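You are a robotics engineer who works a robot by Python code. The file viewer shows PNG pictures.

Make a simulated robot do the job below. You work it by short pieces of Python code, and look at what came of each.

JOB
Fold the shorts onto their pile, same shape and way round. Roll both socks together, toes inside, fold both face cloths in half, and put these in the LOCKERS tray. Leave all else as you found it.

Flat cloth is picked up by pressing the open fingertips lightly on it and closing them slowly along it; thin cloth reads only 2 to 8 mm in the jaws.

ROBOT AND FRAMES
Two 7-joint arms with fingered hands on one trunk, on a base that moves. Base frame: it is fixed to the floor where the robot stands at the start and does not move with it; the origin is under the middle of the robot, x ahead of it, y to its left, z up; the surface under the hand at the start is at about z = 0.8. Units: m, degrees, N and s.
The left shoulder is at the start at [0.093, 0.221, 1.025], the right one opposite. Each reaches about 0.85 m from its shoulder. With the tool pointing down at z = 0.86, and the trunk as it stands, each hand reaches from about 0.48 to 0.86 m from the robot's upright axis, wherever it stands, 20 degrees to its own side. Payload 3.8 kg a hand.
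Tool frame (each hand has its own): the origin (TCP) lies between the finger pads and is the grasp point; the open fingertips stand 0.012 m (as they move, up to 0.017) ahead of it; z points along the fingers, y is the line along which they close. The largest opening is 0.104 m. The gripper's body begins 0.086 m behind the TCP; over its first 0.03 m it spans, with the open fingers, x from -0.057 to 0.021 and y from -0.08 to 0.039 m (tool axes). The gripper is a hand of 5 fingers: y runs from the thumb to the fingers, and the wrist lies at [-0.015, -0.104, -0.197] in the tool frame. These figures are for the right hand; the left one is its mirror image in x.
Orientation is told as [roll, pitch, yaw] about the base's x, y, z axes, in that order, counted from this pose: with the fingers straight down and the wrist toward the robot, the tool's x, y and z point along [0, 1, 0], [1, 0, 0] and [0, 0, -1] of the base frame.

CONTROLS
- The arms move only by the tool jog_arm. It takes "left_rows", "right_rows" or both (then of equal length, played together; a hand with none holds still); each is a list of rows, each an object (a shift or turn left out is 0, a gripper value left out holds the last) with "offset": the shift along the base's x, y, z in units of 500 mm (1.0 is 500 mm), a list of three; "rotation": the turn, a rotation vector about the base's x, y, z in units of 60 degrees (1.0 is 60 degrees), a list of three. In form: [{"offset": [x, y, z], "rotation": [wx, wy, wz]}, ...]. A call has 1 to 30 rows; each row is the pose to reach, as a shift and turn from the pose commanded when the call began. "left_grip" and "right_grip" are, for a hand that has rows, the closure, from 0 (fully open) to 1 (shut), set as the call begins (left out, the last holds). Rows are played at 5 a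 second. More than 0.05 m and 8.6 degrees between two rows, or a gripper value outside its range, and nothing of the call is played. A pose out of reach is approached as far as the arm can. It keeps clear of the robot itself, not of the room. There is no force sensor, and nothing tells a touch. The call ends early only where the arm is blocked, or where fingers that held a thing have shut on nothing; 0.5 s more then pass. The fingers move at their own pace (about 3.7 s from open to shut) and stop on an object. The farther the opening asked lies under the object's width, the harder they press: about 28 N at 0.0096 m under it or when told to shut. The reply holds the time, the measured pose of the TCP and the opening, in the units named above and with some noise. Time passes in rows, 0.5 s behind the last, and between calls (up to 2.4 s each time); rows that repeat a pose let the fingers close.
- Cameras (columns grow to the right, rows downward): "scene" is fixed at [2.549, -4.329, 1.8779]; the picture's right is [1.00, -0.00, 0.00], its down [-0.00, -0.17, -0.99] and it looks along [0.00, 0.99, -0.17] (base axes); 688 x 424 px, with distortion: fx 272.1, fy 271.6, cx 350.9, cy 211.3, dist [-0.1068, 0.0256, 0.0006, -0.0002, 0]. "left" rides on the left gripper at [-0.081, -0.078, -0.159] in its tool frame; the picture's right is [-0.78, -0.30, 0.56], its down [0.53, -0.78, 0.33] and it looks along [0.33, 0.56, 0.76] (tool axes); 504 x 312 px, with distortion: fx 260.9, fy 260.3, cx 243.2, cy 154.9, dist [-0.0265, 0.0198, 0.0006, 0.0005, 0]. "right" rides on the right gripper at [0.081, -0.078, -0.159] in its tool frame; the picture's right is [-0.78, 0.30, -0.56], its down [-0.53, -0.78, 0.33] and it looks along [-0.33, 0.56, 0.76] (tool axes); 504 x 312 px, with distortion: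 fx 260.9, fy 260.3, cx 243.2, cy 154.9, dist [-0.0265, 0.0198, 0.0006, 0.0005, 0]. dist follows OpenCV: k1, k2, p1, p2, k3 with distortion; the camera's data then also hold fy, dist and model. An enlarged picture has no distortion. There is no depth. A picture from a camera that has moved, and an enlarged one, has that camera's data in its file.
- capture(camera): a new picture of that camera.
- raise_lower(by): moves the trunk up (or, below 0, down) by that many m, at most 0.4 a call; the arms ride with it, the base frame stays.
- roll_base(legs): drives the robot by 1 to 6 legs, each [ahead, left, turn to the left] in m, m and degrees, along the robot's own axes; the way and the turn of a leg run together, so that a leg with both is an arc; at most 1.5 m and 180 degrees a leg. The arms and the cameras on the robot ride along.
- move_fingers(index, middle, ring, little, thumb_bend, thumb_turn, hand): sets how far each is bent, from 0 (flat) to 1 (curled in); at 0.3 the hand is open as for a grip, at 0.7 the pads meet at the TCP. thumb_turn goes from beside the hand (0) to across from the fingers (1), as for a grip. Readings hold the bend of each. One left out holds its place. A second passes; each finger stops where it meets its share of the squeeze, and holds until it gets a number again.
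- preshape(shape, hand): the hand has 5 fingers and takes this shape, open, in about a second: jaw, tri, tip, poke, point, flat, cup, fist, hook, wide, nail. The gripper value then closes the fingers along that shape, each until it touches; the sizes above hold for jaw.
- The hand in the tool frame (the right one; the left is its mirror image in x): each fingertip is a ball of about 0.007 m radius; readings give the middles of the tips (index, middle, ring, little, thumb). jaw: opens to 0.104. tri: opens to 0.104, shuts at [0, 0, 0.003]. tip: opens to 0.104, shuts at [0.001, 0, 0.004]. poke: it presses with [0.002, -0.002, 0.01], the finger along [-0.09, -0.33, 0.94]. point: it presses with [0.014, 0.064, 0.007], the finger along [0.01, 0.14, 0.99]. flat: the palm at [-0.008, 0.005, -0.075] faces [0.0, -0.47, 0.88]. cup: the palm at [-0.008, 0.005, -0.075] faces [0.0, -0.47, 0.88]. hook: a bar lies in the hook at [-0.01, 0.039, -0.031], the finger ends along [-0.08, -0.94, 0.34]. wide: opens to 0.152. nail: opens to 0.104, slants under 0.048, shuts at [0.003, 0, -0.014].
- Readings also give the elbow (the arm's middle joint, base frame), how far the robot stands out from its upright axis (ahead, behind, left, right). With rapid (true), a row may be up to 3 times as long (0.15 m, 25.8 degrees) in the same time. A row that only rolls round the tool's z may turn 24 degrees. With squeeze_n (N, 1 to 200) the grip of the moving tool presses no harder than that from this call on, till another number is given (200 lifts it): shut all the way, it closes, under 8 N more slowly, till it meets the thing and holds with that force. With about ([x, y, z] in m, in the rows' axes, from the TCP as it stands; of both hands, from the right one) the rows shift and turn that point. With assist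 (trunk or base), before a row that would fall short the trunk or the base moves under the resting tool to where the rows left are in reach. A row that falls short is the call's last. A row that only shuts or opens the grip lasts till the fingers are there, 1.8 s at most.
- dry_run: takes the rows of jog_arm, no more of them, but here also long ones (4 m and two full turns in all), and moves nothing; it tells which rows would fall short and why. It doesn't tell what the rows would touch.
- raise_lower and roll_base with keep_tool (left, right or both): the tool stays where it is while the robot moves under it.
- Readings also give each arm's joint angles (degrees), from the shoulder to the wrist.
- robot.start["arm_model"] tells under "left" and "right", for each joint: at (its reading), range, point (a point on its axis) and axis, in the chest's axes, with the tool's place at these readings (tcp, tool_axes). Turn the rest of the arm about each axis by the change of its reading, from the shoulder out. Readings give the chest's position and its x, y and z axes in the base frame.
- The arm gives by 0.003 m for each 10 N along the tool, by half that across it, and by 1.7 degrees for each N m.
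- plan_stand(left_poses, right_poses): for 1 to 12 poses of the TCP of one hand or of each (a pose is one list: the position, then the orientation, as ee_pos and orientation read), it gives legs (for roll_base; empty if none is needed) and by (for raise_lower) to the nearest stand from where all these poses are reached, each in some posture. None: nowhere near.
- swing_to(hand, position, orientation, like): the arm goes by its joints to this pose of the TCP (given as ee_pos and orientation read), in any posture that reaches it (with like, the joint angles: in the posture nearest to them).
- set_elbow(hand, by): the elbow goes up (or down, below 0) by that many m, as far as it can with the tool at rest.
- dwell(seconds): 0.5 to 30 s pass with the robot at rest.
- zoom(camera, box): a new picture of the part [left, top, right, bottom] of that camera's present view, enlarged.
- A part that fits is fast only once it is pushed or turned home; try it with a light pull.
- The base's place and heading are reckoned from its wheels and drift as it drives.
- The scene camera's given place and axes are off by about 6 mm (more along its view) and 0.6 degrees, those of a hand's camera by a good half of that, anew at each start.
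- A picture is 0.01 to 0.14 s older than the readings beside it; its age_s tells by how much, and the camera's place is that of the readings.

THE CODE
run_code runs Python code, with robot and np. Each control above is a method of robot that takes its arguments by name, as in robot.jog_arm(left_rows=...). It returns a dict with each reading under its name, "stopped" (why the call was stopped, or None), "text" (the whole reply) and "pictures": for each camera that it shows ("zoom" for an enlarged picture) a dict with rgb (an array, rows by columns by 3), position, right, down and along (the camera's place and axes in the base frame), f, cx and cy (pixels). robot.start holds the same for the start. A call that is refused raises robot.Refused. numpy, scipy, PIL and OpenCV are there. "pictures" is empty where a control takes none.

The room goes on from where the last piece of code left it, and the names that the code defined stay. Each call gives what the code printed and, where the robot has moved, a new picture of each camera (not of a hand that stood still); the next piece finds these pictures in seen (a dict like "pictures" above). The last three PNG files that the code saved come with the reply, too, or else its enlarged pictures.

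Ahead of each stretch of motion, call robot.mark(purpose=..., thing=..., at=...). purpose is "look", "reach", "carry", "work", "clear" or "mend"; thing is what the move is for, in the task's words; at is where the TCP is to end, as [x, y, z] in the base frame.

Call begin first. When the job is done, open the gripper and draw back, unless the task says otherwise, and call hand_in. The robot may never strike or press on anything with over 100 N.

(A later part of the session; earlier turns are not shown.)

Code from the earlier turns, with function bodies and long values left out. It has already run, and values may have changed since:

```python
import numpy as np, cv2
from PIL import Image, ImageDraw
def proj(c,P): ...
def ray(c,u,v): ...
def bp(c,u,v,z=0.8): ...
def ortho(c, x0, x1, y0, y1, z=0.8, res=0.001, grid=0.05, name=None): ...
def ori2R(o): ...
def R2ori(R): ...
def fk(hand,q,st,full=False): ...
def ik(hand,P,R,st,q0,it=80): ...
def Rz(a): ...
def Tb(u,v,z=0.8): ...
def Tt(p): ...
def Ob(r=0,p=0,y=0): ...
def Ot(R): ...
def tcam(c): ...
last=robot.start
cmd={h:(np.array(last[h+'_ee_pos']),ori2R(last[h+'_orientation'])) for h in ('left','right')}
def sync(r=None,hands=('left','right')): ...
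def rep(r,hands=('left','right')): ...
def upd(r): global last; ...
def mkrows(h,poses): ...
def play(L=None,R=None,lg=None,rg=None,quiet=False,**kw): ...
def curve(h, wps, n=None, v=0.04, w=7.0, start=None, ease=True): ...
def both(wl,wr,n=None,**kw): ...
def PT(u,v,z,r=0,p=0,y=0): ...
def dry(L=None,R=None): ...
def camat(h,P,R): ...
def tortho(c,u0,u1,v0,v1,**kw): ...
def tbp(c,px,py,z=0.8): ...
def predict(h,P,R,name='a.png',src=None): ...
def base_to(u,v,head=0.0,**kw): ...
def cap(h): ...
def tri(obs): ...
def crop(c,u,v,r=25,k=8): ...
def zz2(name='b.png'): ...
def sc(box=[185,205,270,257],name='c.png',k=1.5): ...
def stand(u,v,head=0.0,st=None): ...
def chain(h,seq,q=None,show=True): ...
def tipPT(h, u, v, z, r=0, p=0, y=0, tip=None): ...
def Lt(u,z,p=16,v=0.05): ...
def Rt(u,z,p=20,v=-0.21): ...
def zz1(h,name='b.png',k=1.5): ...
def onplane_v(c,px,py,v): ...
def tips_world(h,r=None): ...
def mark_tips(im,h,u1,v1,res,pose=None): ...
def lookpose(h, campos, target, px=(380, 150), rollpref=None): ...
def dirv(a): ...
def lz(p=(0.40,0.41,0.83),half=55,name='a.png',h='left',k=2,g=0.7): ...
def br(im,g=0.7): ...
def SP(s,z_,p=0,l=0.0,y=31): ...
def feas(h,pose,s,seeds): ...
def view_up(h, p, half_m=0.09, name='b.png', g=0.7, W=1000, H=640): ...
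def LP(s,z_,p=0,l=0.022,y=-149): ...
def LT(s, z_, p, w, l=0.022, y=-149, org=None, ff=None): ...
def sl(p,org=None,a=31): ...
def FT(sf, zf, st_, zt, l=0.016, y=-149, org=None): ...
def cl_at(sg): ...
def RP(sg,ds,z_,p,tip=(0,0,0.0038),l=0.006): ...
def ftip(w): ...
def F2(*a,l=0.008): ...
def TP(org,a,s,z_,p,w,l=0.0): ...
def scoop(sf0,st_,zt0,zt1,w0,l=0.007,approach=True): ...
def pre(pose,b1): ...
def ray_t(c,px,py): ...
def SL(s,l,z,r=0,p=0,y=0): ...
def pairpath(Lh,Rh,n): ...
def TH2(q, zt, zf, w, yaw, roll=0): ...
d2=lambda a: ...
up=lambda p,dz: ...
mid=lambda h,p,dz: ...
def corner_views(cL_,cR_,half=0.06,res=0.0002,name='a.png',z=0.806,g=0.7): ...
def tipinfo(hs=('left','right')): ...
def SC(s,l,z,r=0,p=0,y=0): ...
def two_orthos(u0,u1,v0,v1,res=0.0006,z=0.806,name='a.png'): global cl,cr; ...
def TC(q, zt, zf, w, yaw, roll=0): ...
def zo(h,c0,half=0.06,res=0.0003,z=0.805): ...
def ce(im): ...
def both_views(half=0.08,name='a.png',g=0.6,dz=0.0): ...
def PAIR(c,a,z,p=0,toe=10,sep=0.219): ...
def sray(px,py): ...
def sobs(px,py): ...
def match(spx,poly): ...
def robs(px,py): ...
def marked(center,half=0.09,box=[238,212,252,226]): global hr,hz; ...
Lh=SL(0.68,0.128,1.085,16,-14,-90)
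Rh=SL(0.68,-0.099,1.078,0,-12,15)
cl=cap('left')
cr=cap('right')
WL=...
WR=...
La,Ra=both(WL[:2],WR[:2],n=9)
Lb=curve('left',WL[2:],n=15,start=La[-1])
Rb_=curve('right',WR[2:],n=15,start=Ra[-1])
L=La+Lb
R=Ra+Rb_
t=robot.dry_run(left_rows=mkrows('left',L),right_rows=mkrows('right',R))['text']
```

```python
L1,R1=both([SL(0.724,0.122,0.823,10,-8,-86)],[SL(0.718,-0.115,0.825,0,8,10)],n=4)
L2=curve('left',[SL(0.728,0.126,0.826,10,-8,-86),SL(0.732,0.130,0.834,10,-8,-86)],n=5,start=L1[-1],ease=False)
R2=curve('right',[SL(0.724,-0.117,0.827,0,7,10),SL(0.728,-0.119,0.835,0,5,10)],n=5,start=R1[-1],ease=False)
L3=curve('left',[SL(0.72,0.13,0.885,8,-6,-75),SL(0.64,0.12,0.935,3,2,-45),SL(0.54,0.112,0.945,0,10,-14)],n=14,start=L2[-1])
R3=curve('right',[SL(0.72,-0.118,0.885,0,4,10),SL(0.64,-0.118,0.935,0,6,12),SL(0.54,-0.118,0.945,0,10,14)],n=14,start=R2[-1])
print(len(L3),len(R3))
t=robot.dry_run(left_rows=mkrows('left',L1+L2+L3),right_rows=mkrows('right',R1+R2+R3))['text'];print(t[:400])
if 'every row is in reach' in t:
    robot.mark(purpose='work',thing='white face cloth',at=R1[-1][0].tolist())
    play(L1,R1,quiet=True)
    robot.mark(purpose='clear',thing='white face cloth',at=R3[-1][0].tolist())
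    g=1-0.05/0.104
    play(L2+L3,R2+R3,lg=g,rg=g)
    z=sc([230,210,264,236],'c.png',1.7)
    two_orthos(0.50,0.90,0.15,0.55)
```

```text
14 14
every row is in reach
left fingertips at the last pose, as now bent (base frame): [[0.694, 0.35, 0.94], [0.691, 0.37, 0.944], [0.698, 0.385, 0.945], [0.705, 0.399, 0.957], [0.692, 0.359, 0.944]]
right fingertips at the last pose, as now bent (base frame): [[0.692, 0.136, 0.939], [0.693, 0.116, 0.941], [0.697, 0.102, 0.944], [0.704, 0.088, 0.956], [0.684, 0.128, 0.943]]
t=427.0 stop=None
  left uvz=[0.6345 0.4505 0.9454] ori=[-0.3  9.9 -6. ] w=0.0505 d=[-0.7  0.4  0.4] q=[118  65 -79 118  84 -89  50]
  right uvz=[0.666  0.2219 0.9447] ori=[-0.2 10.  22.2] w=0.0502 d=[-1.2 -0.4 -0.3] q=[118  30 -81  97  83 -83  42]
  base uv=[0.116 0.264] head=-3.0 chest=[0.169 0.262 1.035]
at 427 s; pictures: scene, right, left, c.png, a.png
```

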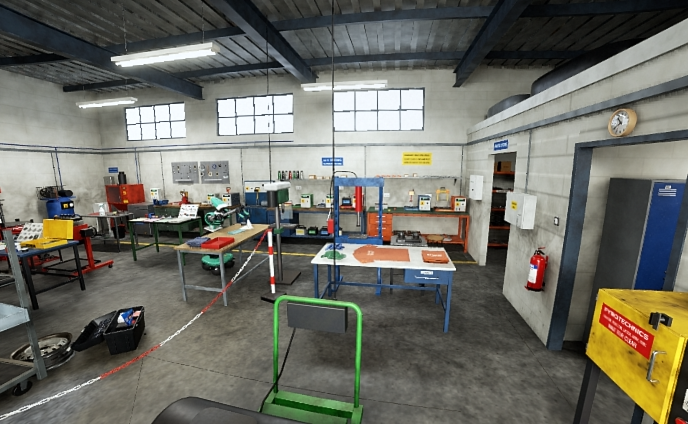

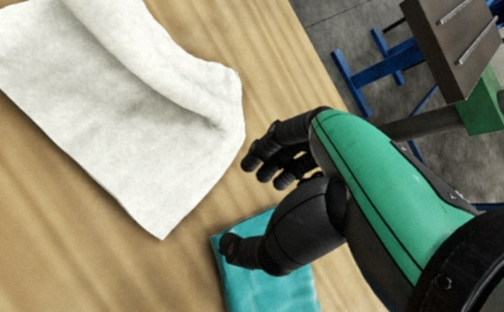

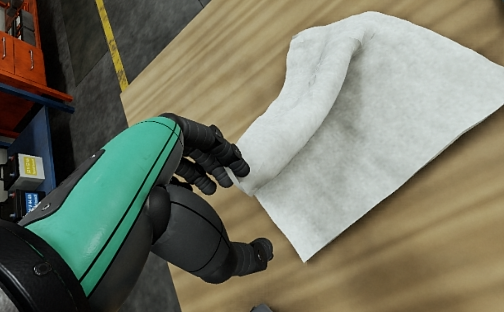

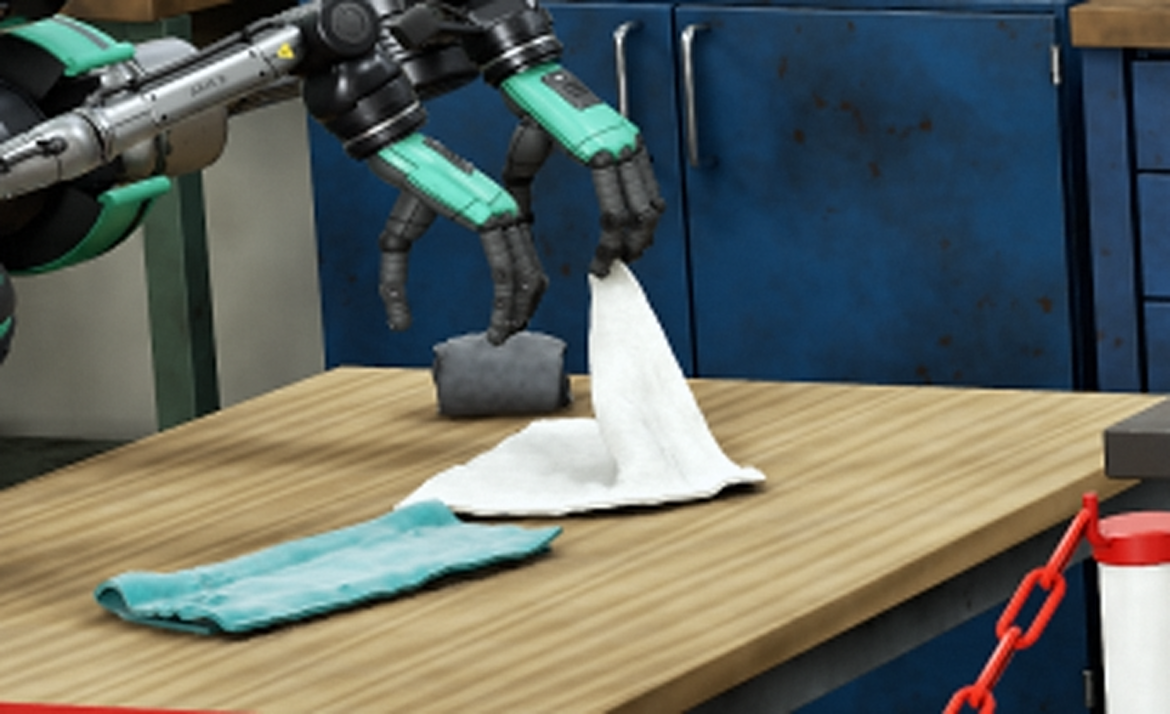

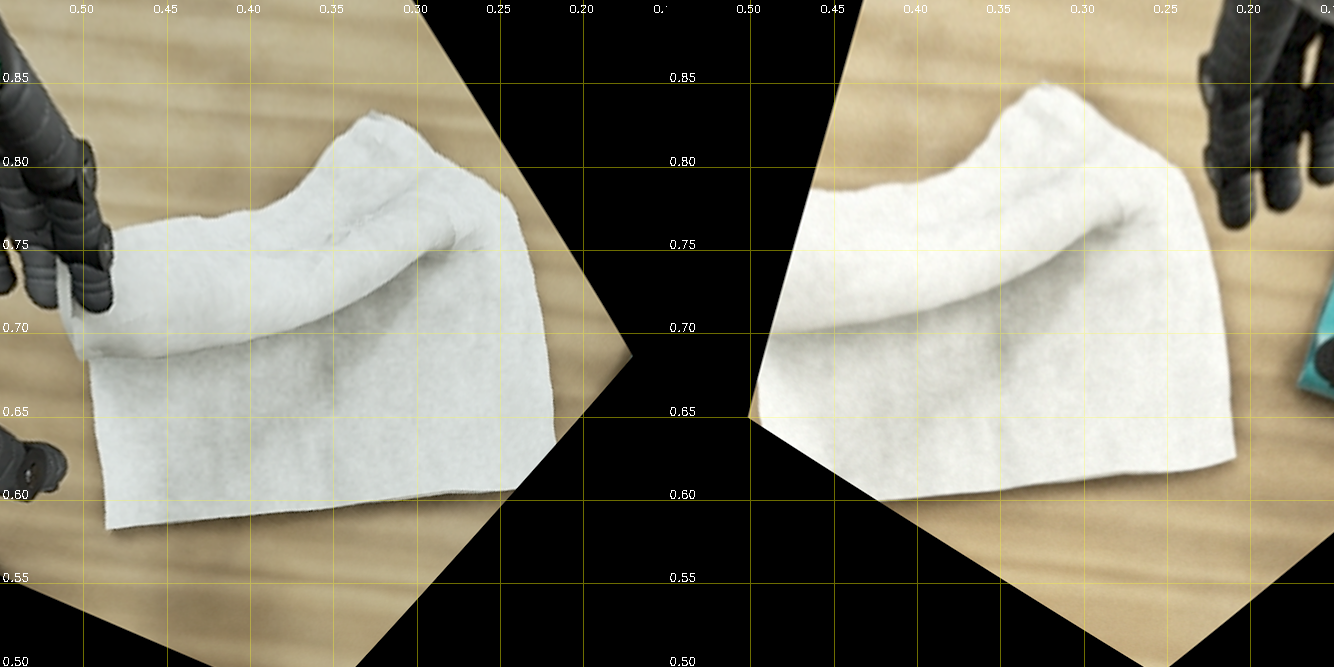

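```python
print(last['left_fingertips'],last['left_bend'])
p=Tt(tips_world('left')[0])
view_up('left',tuple(p),0.04,'a.png',g=0.8,W=900,H=800)
z=sc([245,214,253,222],'c.png',1.7)
```

```text
[[-0.0058, 0.0315, 0.0037], [0.0114, 0.032, 0.0029], [0.0274, 0.032, -0.0004], [0.0426, 0.0354, -0.0122], [0.0, -0.0345, 0.003]] [0.51, 0.51, 0.51, 0.51, 0.5, 1.0]
at 427 s; pictures: a.png, c.png
```

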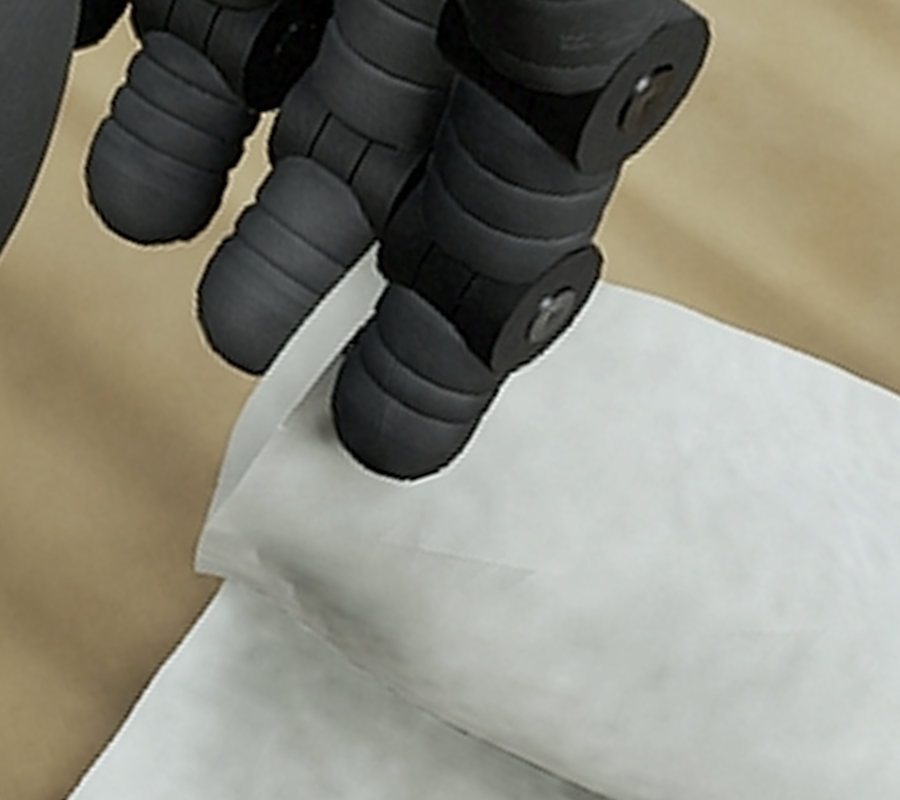

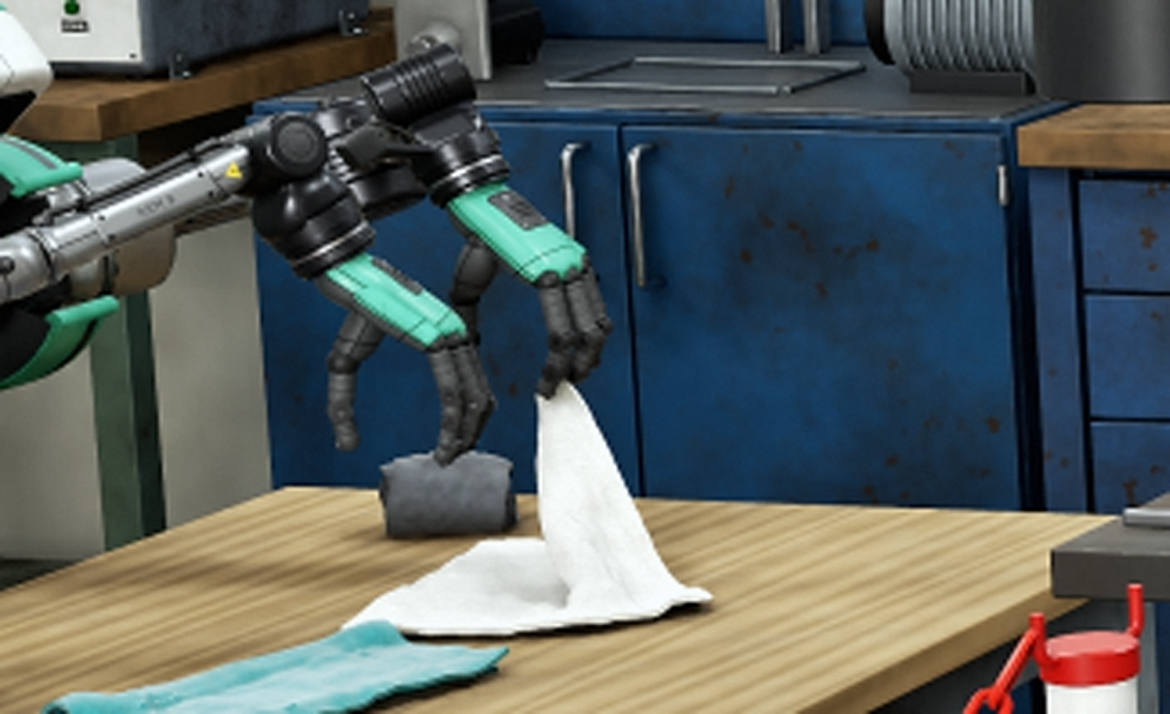

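```python
wt=(0.003,0.040,-0.004)
WL=[tipPT('left',0.745,0.485,0.915,0,5,-8,tip=wt),tipPT('left',0.81,0.508,0.865,0,2,-10,tip=wt),tipPT('left',0.852,0.516,0.833,0,0,-12,tip=wt)]
L=curve('left',WL,v=0.02)
t=robot.dry_run(left_rows=mkrows('left',L))['text'];print(len(L),t[:300])
if 'every row is in reach' in t:
    robot.mark(purpose='mend',thing='white face cloth',at=WL[-1][0].tolist())
    play(L)
    r=upd(robot.move_fingers(index=0.12,hand='left'))
    print(r['left_fingertips'],r['left_bend'])
    view_up('left',(0.85,0.51,0.82),0.08,'b.png',g=0.9,W=900,H=700)
    z=sc([240,214,264,234],'c.png',1.5)
```

```text
14 every row is in reach
left fingertips at the last pose, as now bent (base frame): [[0.904, 0.387, 0.826], [0.91, 0.403, 0.825], [0.916, 0.418, 0.829], [0.924, 0.432, 0.841], [0.844, 0.415, 0.826]]
t=430.4 stop=None
  left uvz=[0.8112 0.522  0.8287] ori=[  0.1   0.2 -12. ] w=0.0505 d=[-1.   0.6 -0.3] q=[104  57 -84  85  75 -58  22]
  base uv=[0.116 0.264] head=-3.0 chest=[0.17  0.262 1.034]
[[-0.0092, 0.0772, -0.0076], [0.0102, 0.0319, 0.0053], [0.0274, 0.032, -0.0004], [0.0426, 0.0354, -0.0122], [0.0, -0.0345, 0.003]] [0.16, 0.5, 0.51, 0.51, 0.5, 1.0]
at 432 s; pictures: scene, left, b.png, c.png
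```

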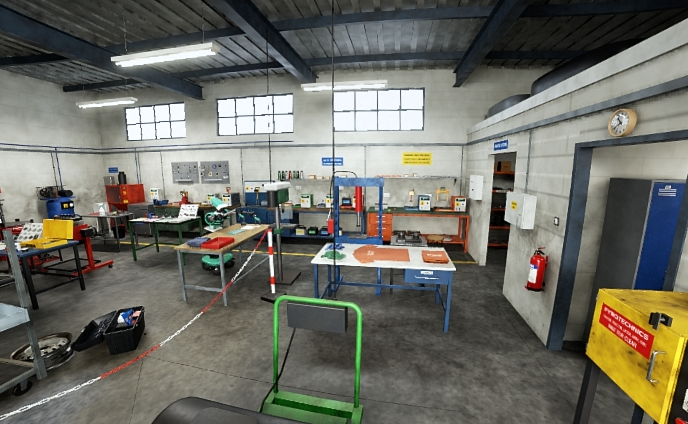

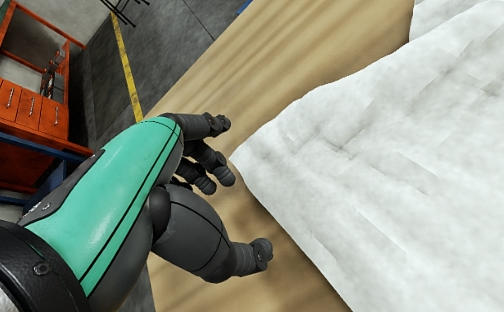

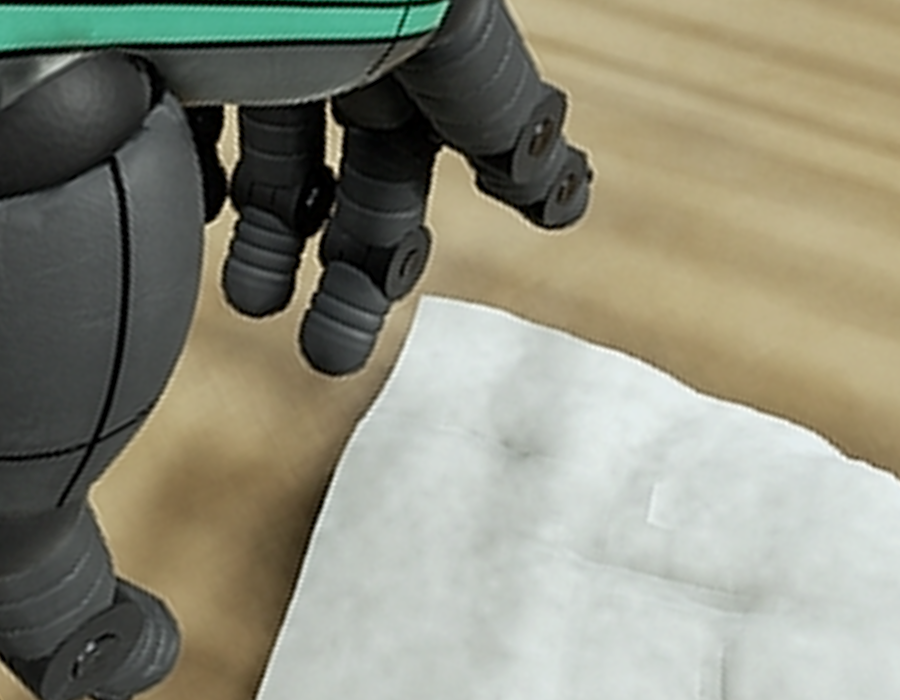

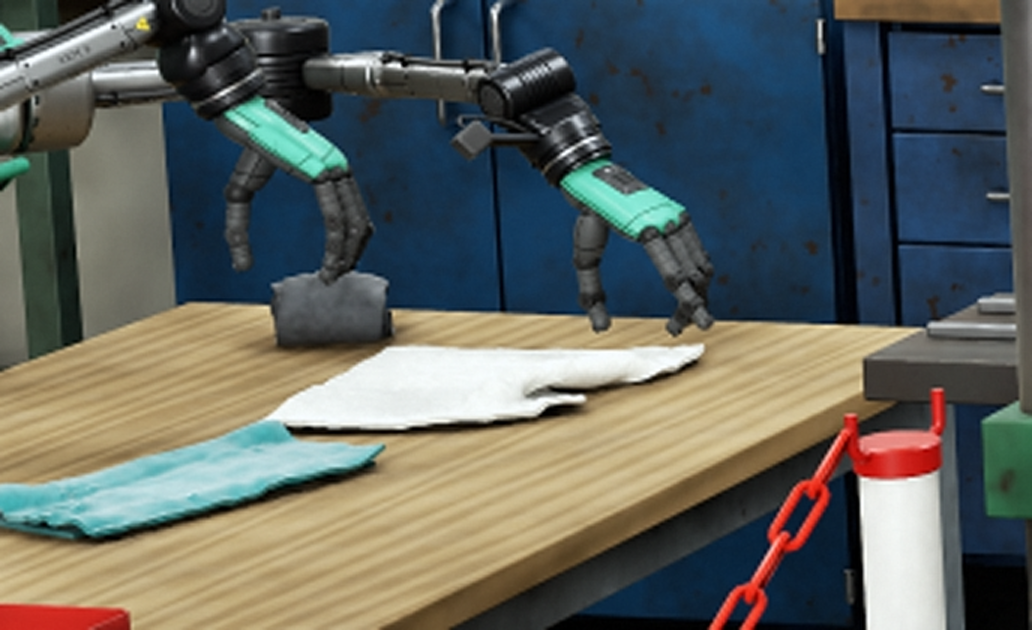

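```python
robot.mark(purpose='reach',thing='white face cloth',at=Tb(0.725,0.47,0.81).tolist())
L=curve('left',[PT(0.795,0.515,0.885,0,3,-10),PT(0.675,0.47,0.935,0,9,-5)],v=0.026)
play(L,lg=1-0.05/0.104)
print(last['left_fingertips'])
two_orthos(0.54,0.92,0.16,0.56)
z=sc([236,218,262,234],'c.png',1.7)
```

```text
t=434.2 stop=None
  left uvz=[0.6748 0.4708 0.9353] ori=[ 0.   8.9 -5. ] w=0.0498 d=[-0.2  0.8  0.3] q=[117  64 -81 111  81 -85  45]
  base uv=[0.116 0.264] head=-3.0 chest=[0.17  0.262 1.036]
[[-0.0059, 0.0315, 0.0043], [0.0111, 0.0315, 0.0041], [0.0274, 0.032, -0.0004], [0.0426, 0.0354, -0.0122], [0.0001, -0.0333, 0.0027]]
at 434 s; pictures: scene, left, a.png, c.png
```

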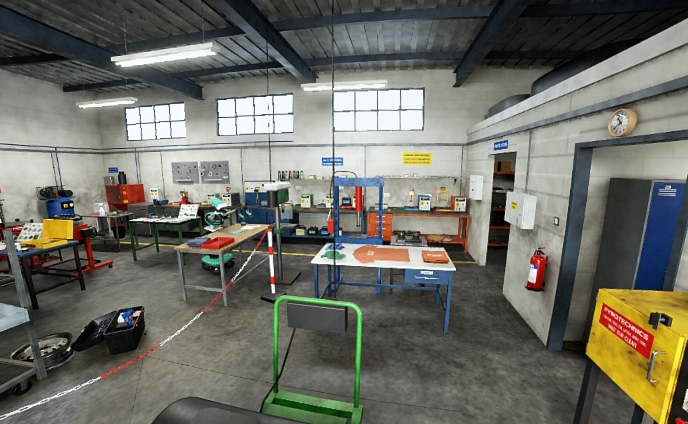

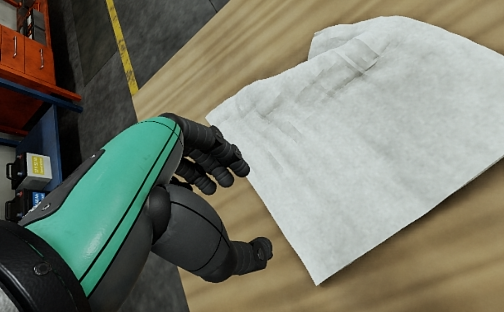

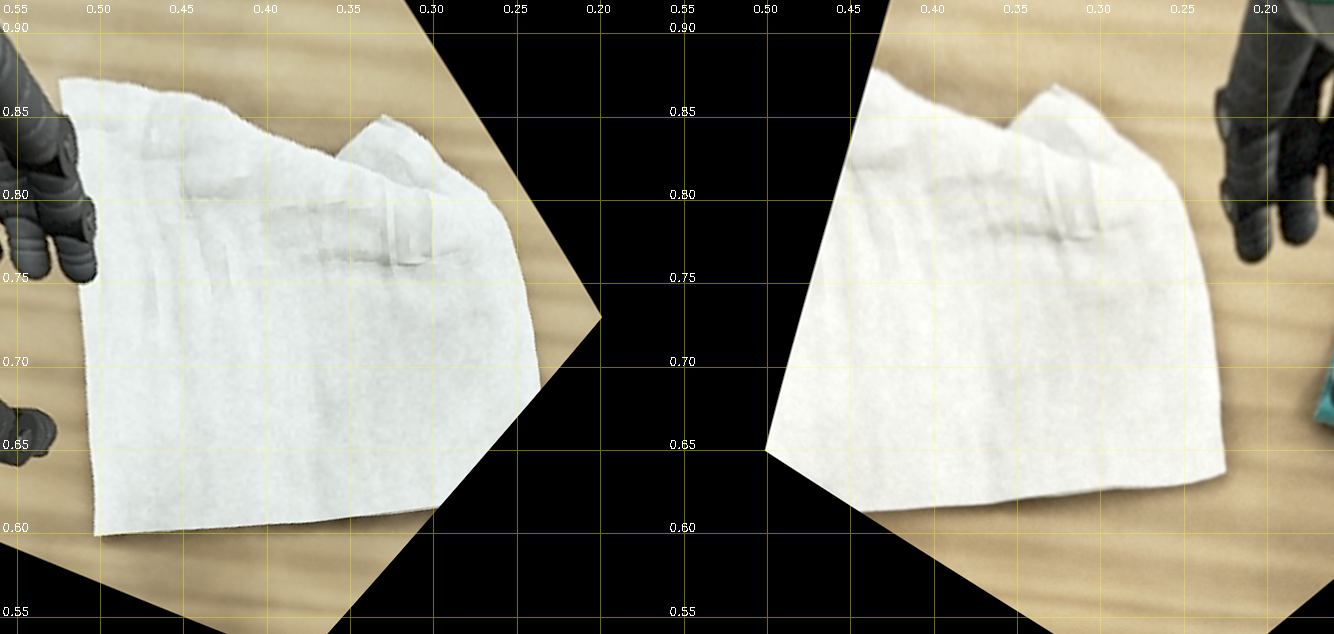

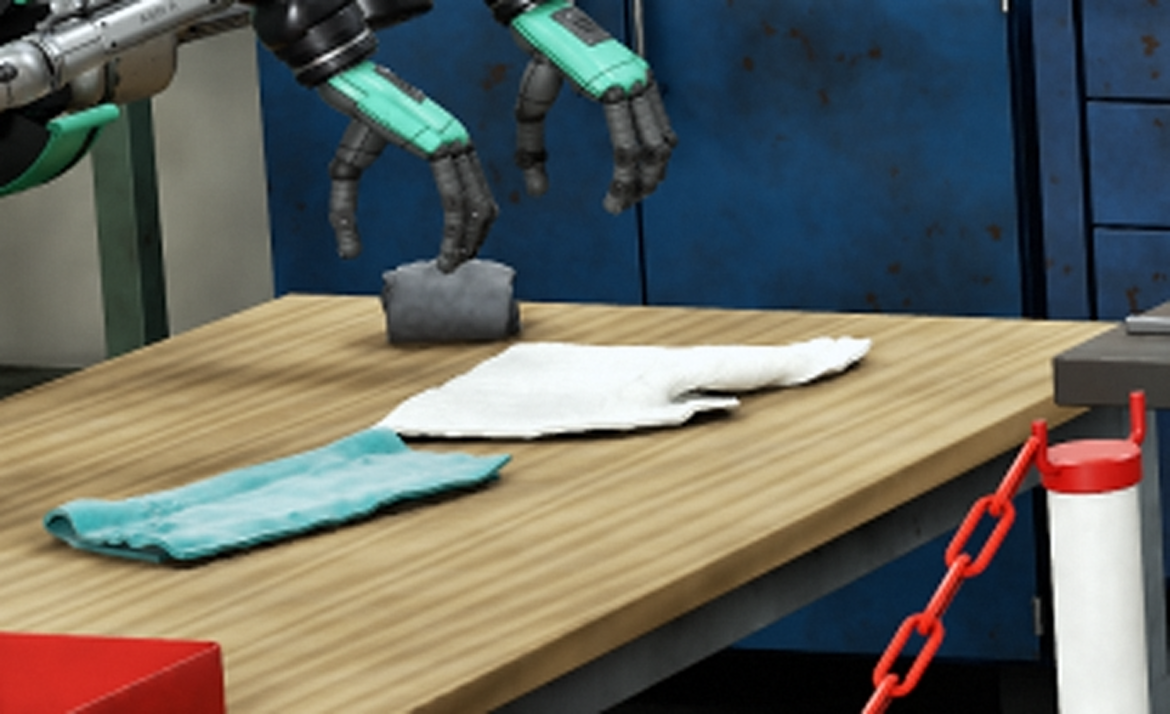

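```python
fo=(-0.0025,0.059,0.0035)
pr_=tipPT('right',0.837,0.322,0.835,0,6,28,tip=fo)
R=curve('right',[tipPT('right',0.79,0.29,0.905,0,8,25,tip=fo),pr_],v=0.018)
S1=[tipPT('right',0.837,0.322,0.811,0,6,28,tip=fo),tipPT('right',0.868,0.295,0.811,0,6,16,tip=fo),tipPT('right',0.889,0.260,0.811,0,6,4,tip=fo)]
t=robot.dry_run(right_rows=mkrows('right',R+S1))['text'];print(len(R),t[:300])
if 'every row is in reach' in t:
    robot.mark(purpose='reach',thing='white face cloth',at=S1[0][0].tolist())
    play(R=R,rg=0.0)
    print(last['right_fingertips'])
    corner_views(None,(0.83,0.32),half=0.07,res=0.0002,g=1.5)
```

```text
12 every row is in reach
right fingertips at the last pose, as now bent (base frame): [[0.889, 0.145, 0.813], [0.888, 0.128, 0.813], [0.887, 0.112, 0.816], [0.889, 0.097, 0.829], [0.824, 0.143, 0.821]]
t=437.2 stop=None
  right uvz=[0.7833 0.2981 0.8441] ori=[ 0.1  6.  28.2] w=0.0961 d=[-1.   1.3 -0.5] q=[108   8 -86  62  76 -65  25]
  base uv=[0.116 0.264] head=-3.0 chest=[0.169 0.262 1.036]
[[0.0063, 0.0588, 0.0031], [-0.0107, 0.0594, 0.004], [-0.0268, 0.058, 0.0001], [-0.0434, 0.0567, -0.0188], [0.0, -0.0602, 0.0011]]
at 437 s; pictures: scene, right, a.png
```

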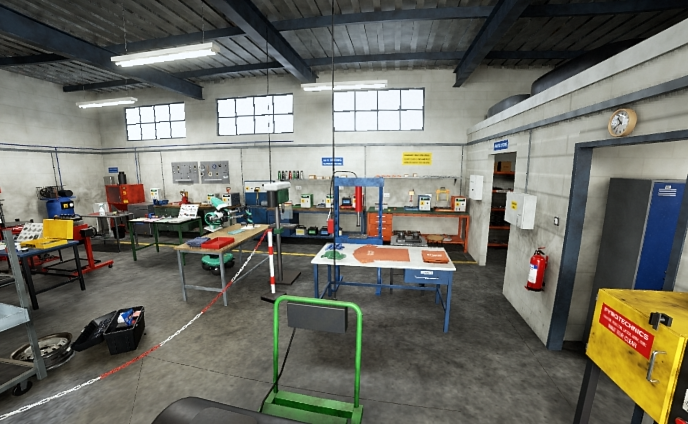

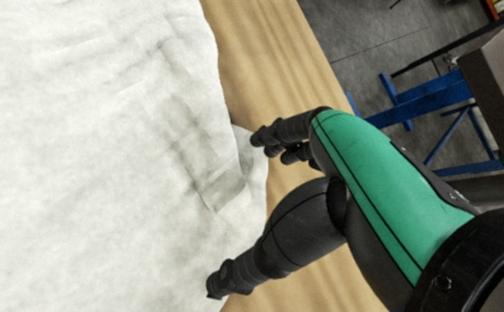

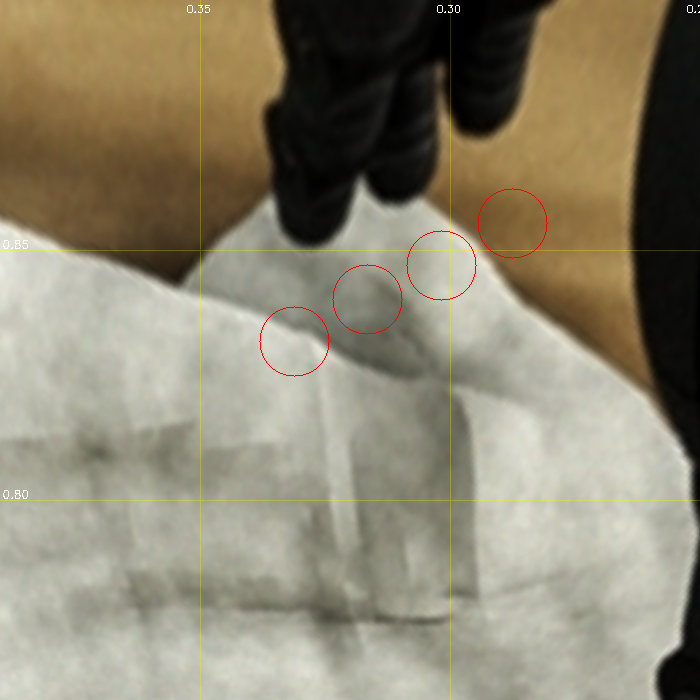

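```python
P1=tipPT('right',0.844,0.322,0.8108,0,6,20,tip=fo)
R=curve('right',[tipPT('right',0.844,0.322,0.822,0,6,21,tip=fo),P1],n=4)
play(R=R);print(np.round([p[2] for p in tips_world('right')],4))
dz=last['right_ee_pos'][2]-cmd['right'][0][2]
zc=0.8108 if dz>0.0013 else 0.8092
S1=[tipPT('right',0.844,0.322,zc,0,6,20,tip=fo),tipPT('right',0.871,0.296,zc,0,6,8,tip=fo),tipPT('right',0.888,0.262,zc,0,6,-6,tip=fo)]
R=curve('right',S1,n=10)
t=robot.dry_run(right_rows=mkrows('right',R))['text'];print(len(R),t[:100])
if 'every row is in reach' in t:
    robot.mark(purpose='work',thing='white face cloth',at=S1[-1][0].tolist())
    play(R=R)
    two_orthos(0.54,0.94,0.16,0.56)
```

```text
t=440.7 stop=None
  right uvz=[0.7871 0.3051 0.8214] ori=[ 0.2  5.9 19.8] w=0.0961 d=[-1.3  0.7  1. ] q=[106   6 -88  61  71 -65  36]
  base uv=[0.116 0.264] head=-3.0 chest=[0.169 0.262 1.036]
[0.8123 0.8113 0.8152 0.8341 0.8265]
10 every row is in reach
right fingertips at the last pose, as now bent (base frame): [[0.917, 0.145, 0
t=443.1 stop=None
  right uvz=[0.8295 0.2721 0.8209] ori=[ 0.1  5.6 -5.6] w=0.0961 d=[-0.8  1.5  2.1] q=[108  -1 -91  46  66 -70  54]
  base uv=[0.116 0.264] head=-3.0 chest=[0.169 0.262 1.036]
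at 443 s; pictures: scene, right, a.png
```

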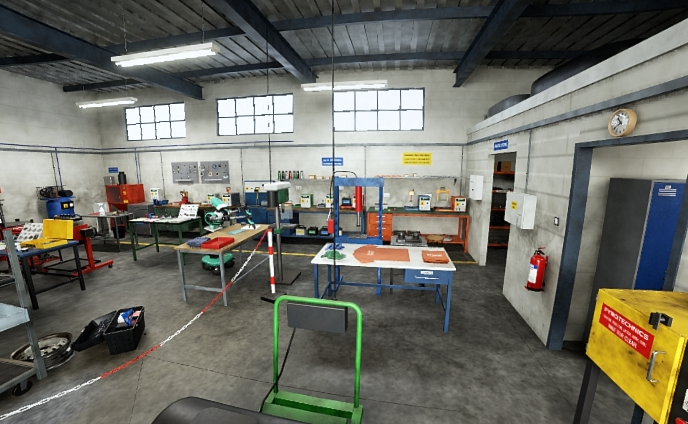

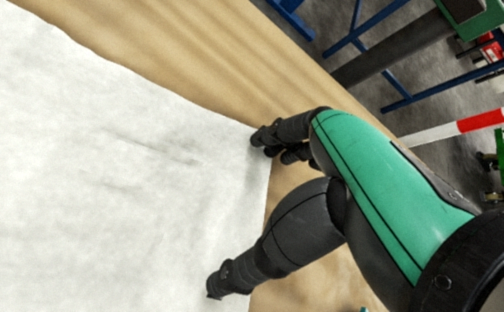

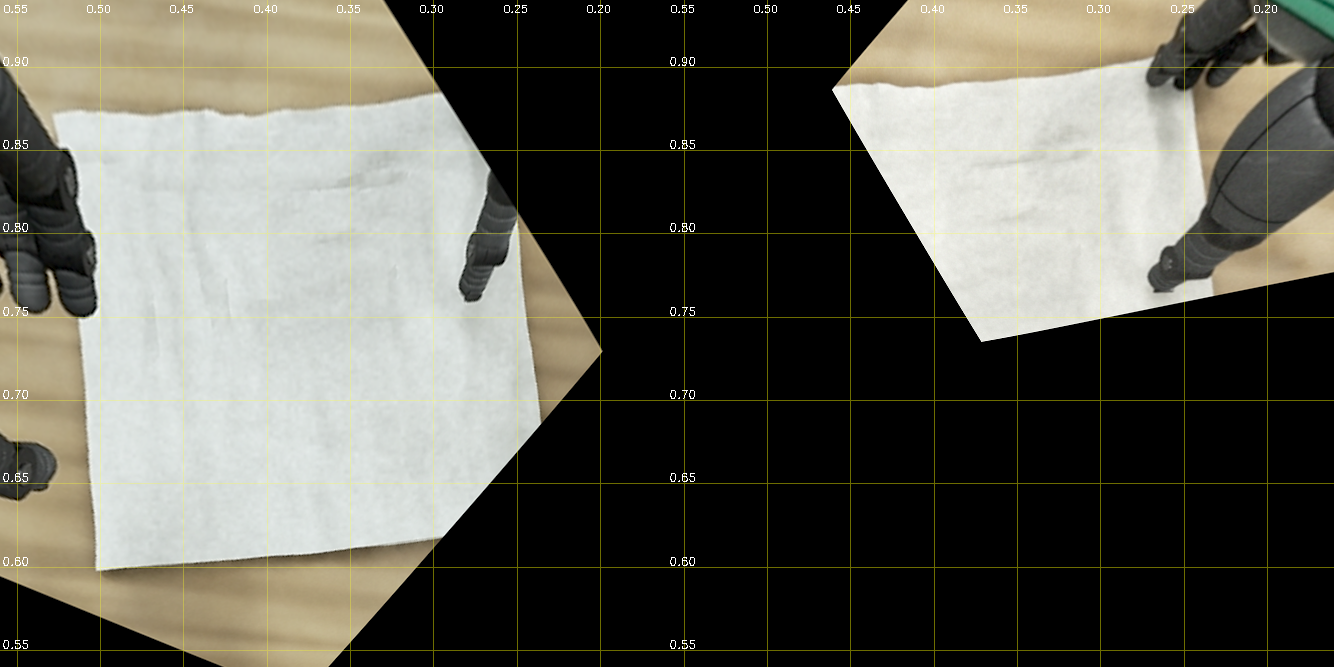

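```python
A0=6.4;yL,yR=A0-10,A0+10
mL=np.array([0.7385,0.4835]);mR=np.array([0.7635,0.263])
robot.mark(purpose='reach',thing='white face cloth',at=TC(mL,0.807,0.806,0.05,yL)[0].tolist())
WL=[PT(0.715,0.479,0.885,0,3,-4),TC(mL,0.832,0.8315,0.05,yL)]
WR=[up(cmd['right'],0.018),PT(0.80,0.267,0.852,0,3,4),TC(mR,0.836,0.8355,0.05,yR)]
L,R=both(WL,WR,n=10)
t=robot.dry_run(left_rows=mkrows('left',L),right_rows=mkrows('right',R))['text'];print(t[:100])
if 'every row is in reach' in t:
    play(L[:2],R[:2],quiet=True) if False else None
    play(L,R,rg=1-0.05/0.104)
    corner_views(mL,mR,half=0.06,res=0.0002,g=1.5,z=0.804)
```

```text
every row is in reach
left fingertips at the last pose, as now bent (base frame): [[0.828, 0.364, 0.
t=445.7 stop=None
  left uvz=[0.7377 0.4845 0.8357] ori=[-0.2 -0.6 -3.7] w=0.0498 d=[-0.8  1.   0.3] q=[104  65 -86 108  63 -65  48]
  right uvz=[0.7619 0.2637 0.8392] ori=[ 0.  -0.7 16.6] w=0.0494 d=[-1.5  0.7 -0.2] q=[109  20 -91  84  64 -64  50]
  base uv=[0.116 0.264] head=-3.0 chest=[0.169 0.262 1.036]
at 446 s; pictures: scene, right, left, a.png
```

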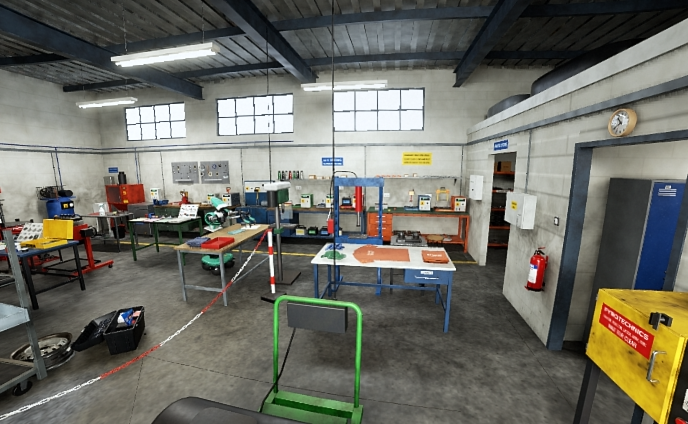

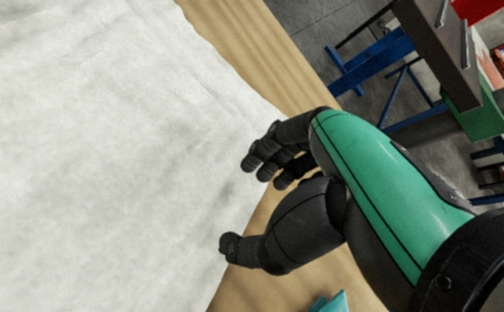

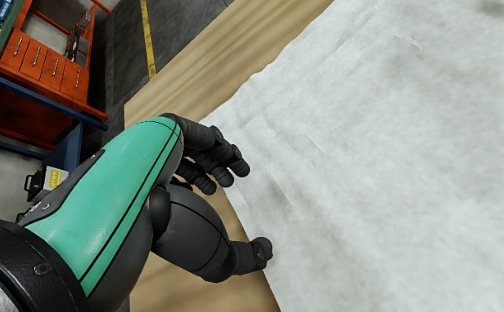

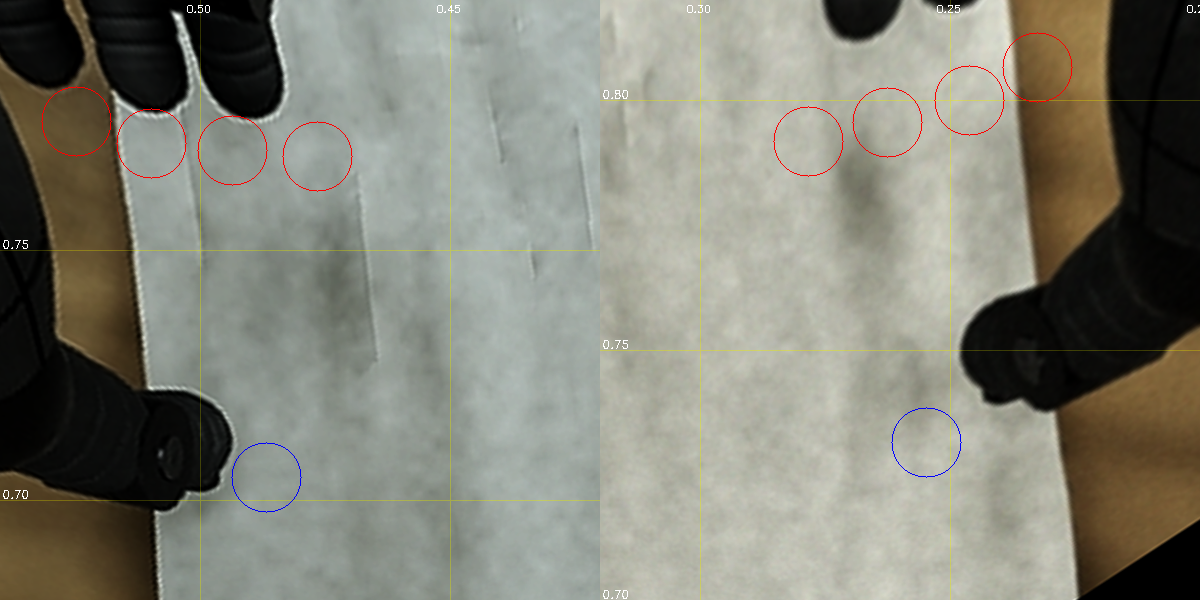

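```python
mL=np.array([0.739,0.4835]);mR=np.array([0.7645,0.2625])
L,R=both([TC(mL,0.816,0.815,0.05,yL),TC(mL,0.8068,0.8056,0.05,yL)],[TC(mR,0.818,0.817,0.05,yR),TC(mR,0.8093,0.8083,0.05,yR)],n=5)
f0={h:np.array(last[h+'_fingertips']) for h in ('left','right')}
play(L,R);tipinfo()
```

```text
t=447.2 stop=None
  left uvz=[0.7384 0.4838 0.8119] ori=[ 0.2 -0.2 -3.7] w=0.0498 d=[-0.6  0.3  2.1] q=[104  64 -89 107  61 -63  50]
  right uvz=[0.7631 0.2632 0.8151] ori=[ 0.1 -0.3 16.5] w=0.0502 d=[-1.4  0.7  2.7] q=[108  20 -93  83  63 -61  51]
  base uv=[0.116 0.264] head=-3.0 chest=[0.168 0.262 1.036]
left z [0.8077 0.8079 0.8125 0.8244 0.8091] moved mm [0. 0. 0. 0. 0.]
right z [0.8113 0.8106 0.8157 0.8283 0.8122] moved mm [0.  0.  0.  0.  1.2]
at 447 s; pictures: scene, right, left
```

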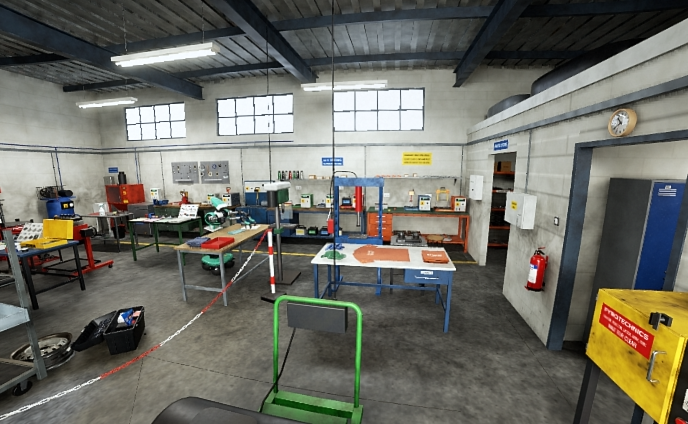

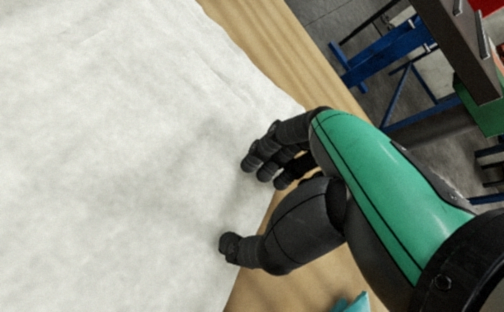

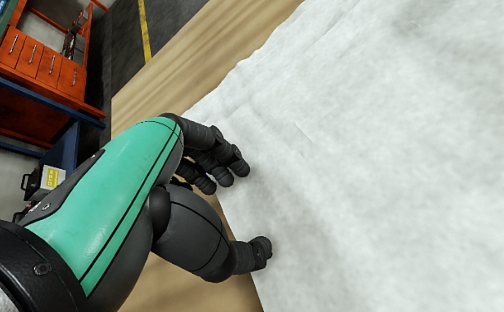

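```python
ws=[0.05,0.045,0.039,0.034,0.028,0.024,0.022]
L=[TC(mL,0.8060,0.8046,w,yL) for w in ws];R=[TC(mR,0.8090,0.8077,w,yR) for w in ws]
g=1-0.022/0.104
play(L,R,lg=g,rg=g);tipinfo()
print(last['left_fingertips'],last['right_fingertips'])
both_views(g=1.1)
```

```text
t=449.1 stop=None
  left uvz=[0.7387 0.4836 0.8111] ori=[ 0.2 -0.3 -3.7] w=0.0129 d=[-0.3  0.1  2.2] q=[104  64 -89 107  60 -62  50]
  right uvz=[0.7637 0.2631 0.8143] ori=[ 0.1 -0.3 16.5] w=0.0141 d=[-0.8  0.6  2.3] q=[108  20 -93  83  63 -61  51]
  base uv=[0.116 0.264] head=-3.0 chest=[0.169 0.262 1.036]
left z [0.808  0.8075 0.8107 0.8231 0.8091] moved mm [22.3 19.  25.7 26.8 21. ]
right z [0.8114 0.8114 0.8137 0.8267 0.8125] moved mm [20.5 18.8 23.6 23.7 21.7]
[[-0.0056, 0.0092, 0.0031], [0.0115, 0.0125, 0.0037], [0.0266, 0.0063, 0.0005], [0.0436, 0.0086, -0.0118], [0.0, -0.0123, 0.0019]] [[0.0044, 0.0122, 0.003], [-0.0109, 0.0132, 0.003], [-0.0264, 0.0079, 0.0006], [-0.0433, 0.0103, -0.0124], [-0.0002, -0.01, 0.0017]]
at 449 s; pictures: scene, right, left, a.png
```

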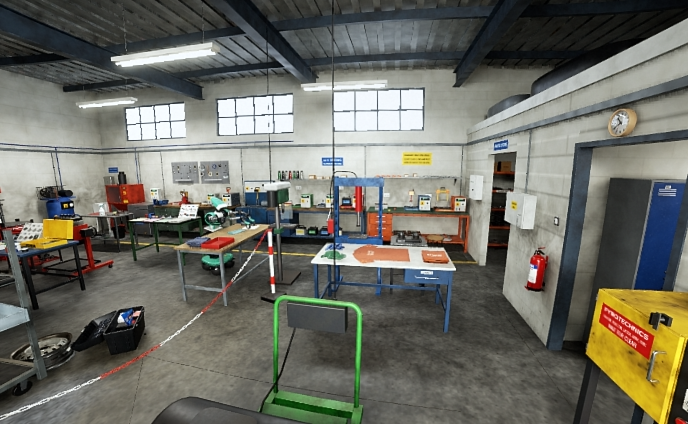

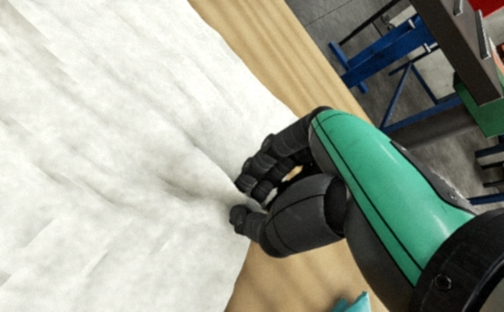

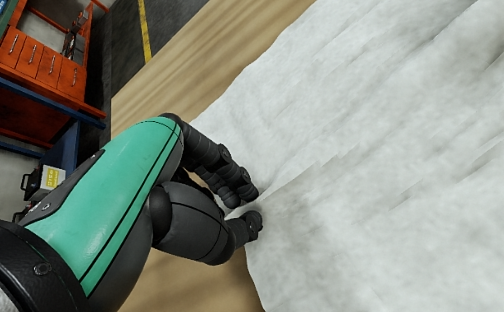

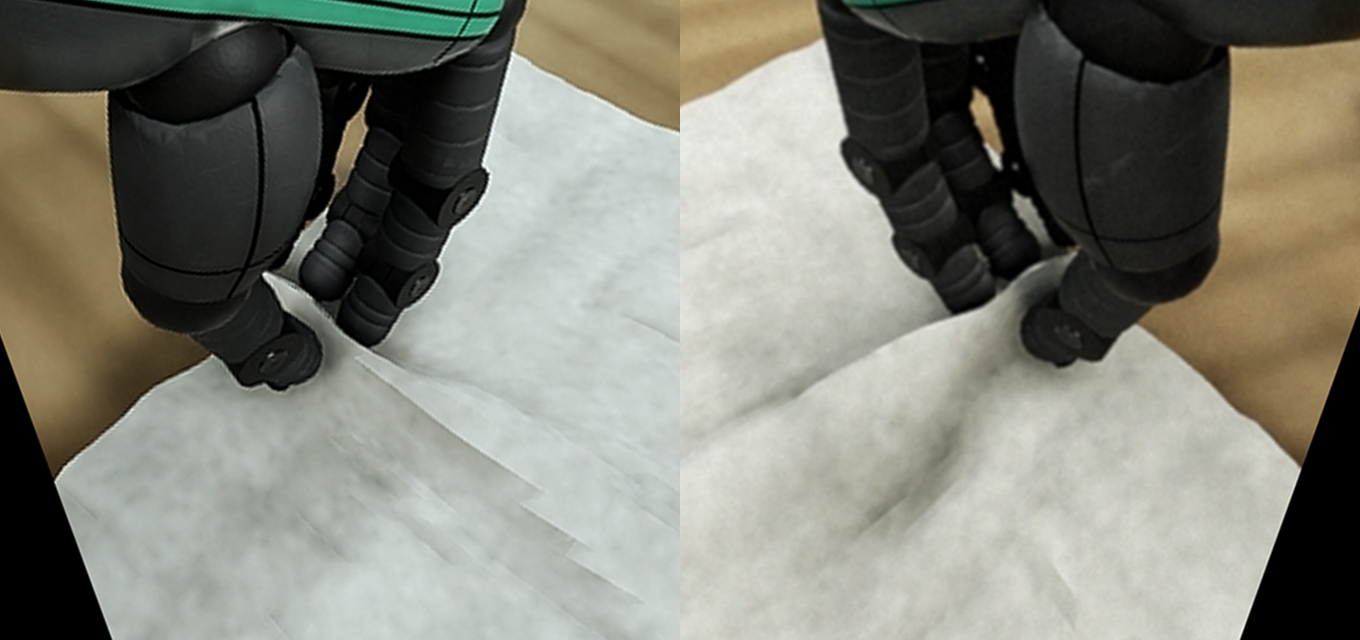

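```python
L=[TC(mL,0.8058+0.0004*i,0.8044+0.0004*i,0.02,yL) for i in range(5)];R=[TC(mR,0.8087+0.0004*i,0.8075+0.0004*i,0.02,yR) for i in range(5)]
play(L,R,lg=1.0,rg=1.0,quiet=True)
robot.mark(purpose='work',thing='white face cloth',at=Tb(mL[0],mL[1],0.85).tolist())
L,R=both([PT(mL[0],mL[1],0.85,0,0,yL)],[PT(mR[0],mR[1],0.853,0,0,yR)],n=4)
play(L,R)
print(last['left_fingertips'],last['right_fingertips'])
both_views(g=1.1)
z=sc([234,213,264,236],'c.png',1.3)
```

```text
t=452.3 stop=None
  left uvz=[0.7385 0.4841 0.8503] ori=[ 0.2 -0.1 -3.7] w=0.0011 d=[-0.5  0.6  0.3] q=[106  64 -86 107  64 -67  47]
  right uvz=[0.7625 0.2636 0.8531] ori=[ 0.1 -0.1 16.5] w=0.0042 d=[-2.   1.1  0.1] q=[110  20 -90  83  66 -65  49]
  base uv=[0.116 0.264] head=-3.0 chest=[0.169 0.262 1.036]
[[-0.007, 0.0073, 0.0041], [0.0101, 0.0074, 0.0028], [0.0275, 0.0001, 0.0001], [0.0415, 0.0019, -0.0123], [-0.0009, -0.0072, 0.0022]] [[0.0019, 0.0084, 0.002], [-0.0126, 0.008, 0.0032], [-0.0271, 0.0045, 0.0003], [-0.0429, 0.0059, -0.0126], [-0.0017, -0.0051, 0.0006]]
at 452 s; pictures: scene, right, left, a.png, c.png
```

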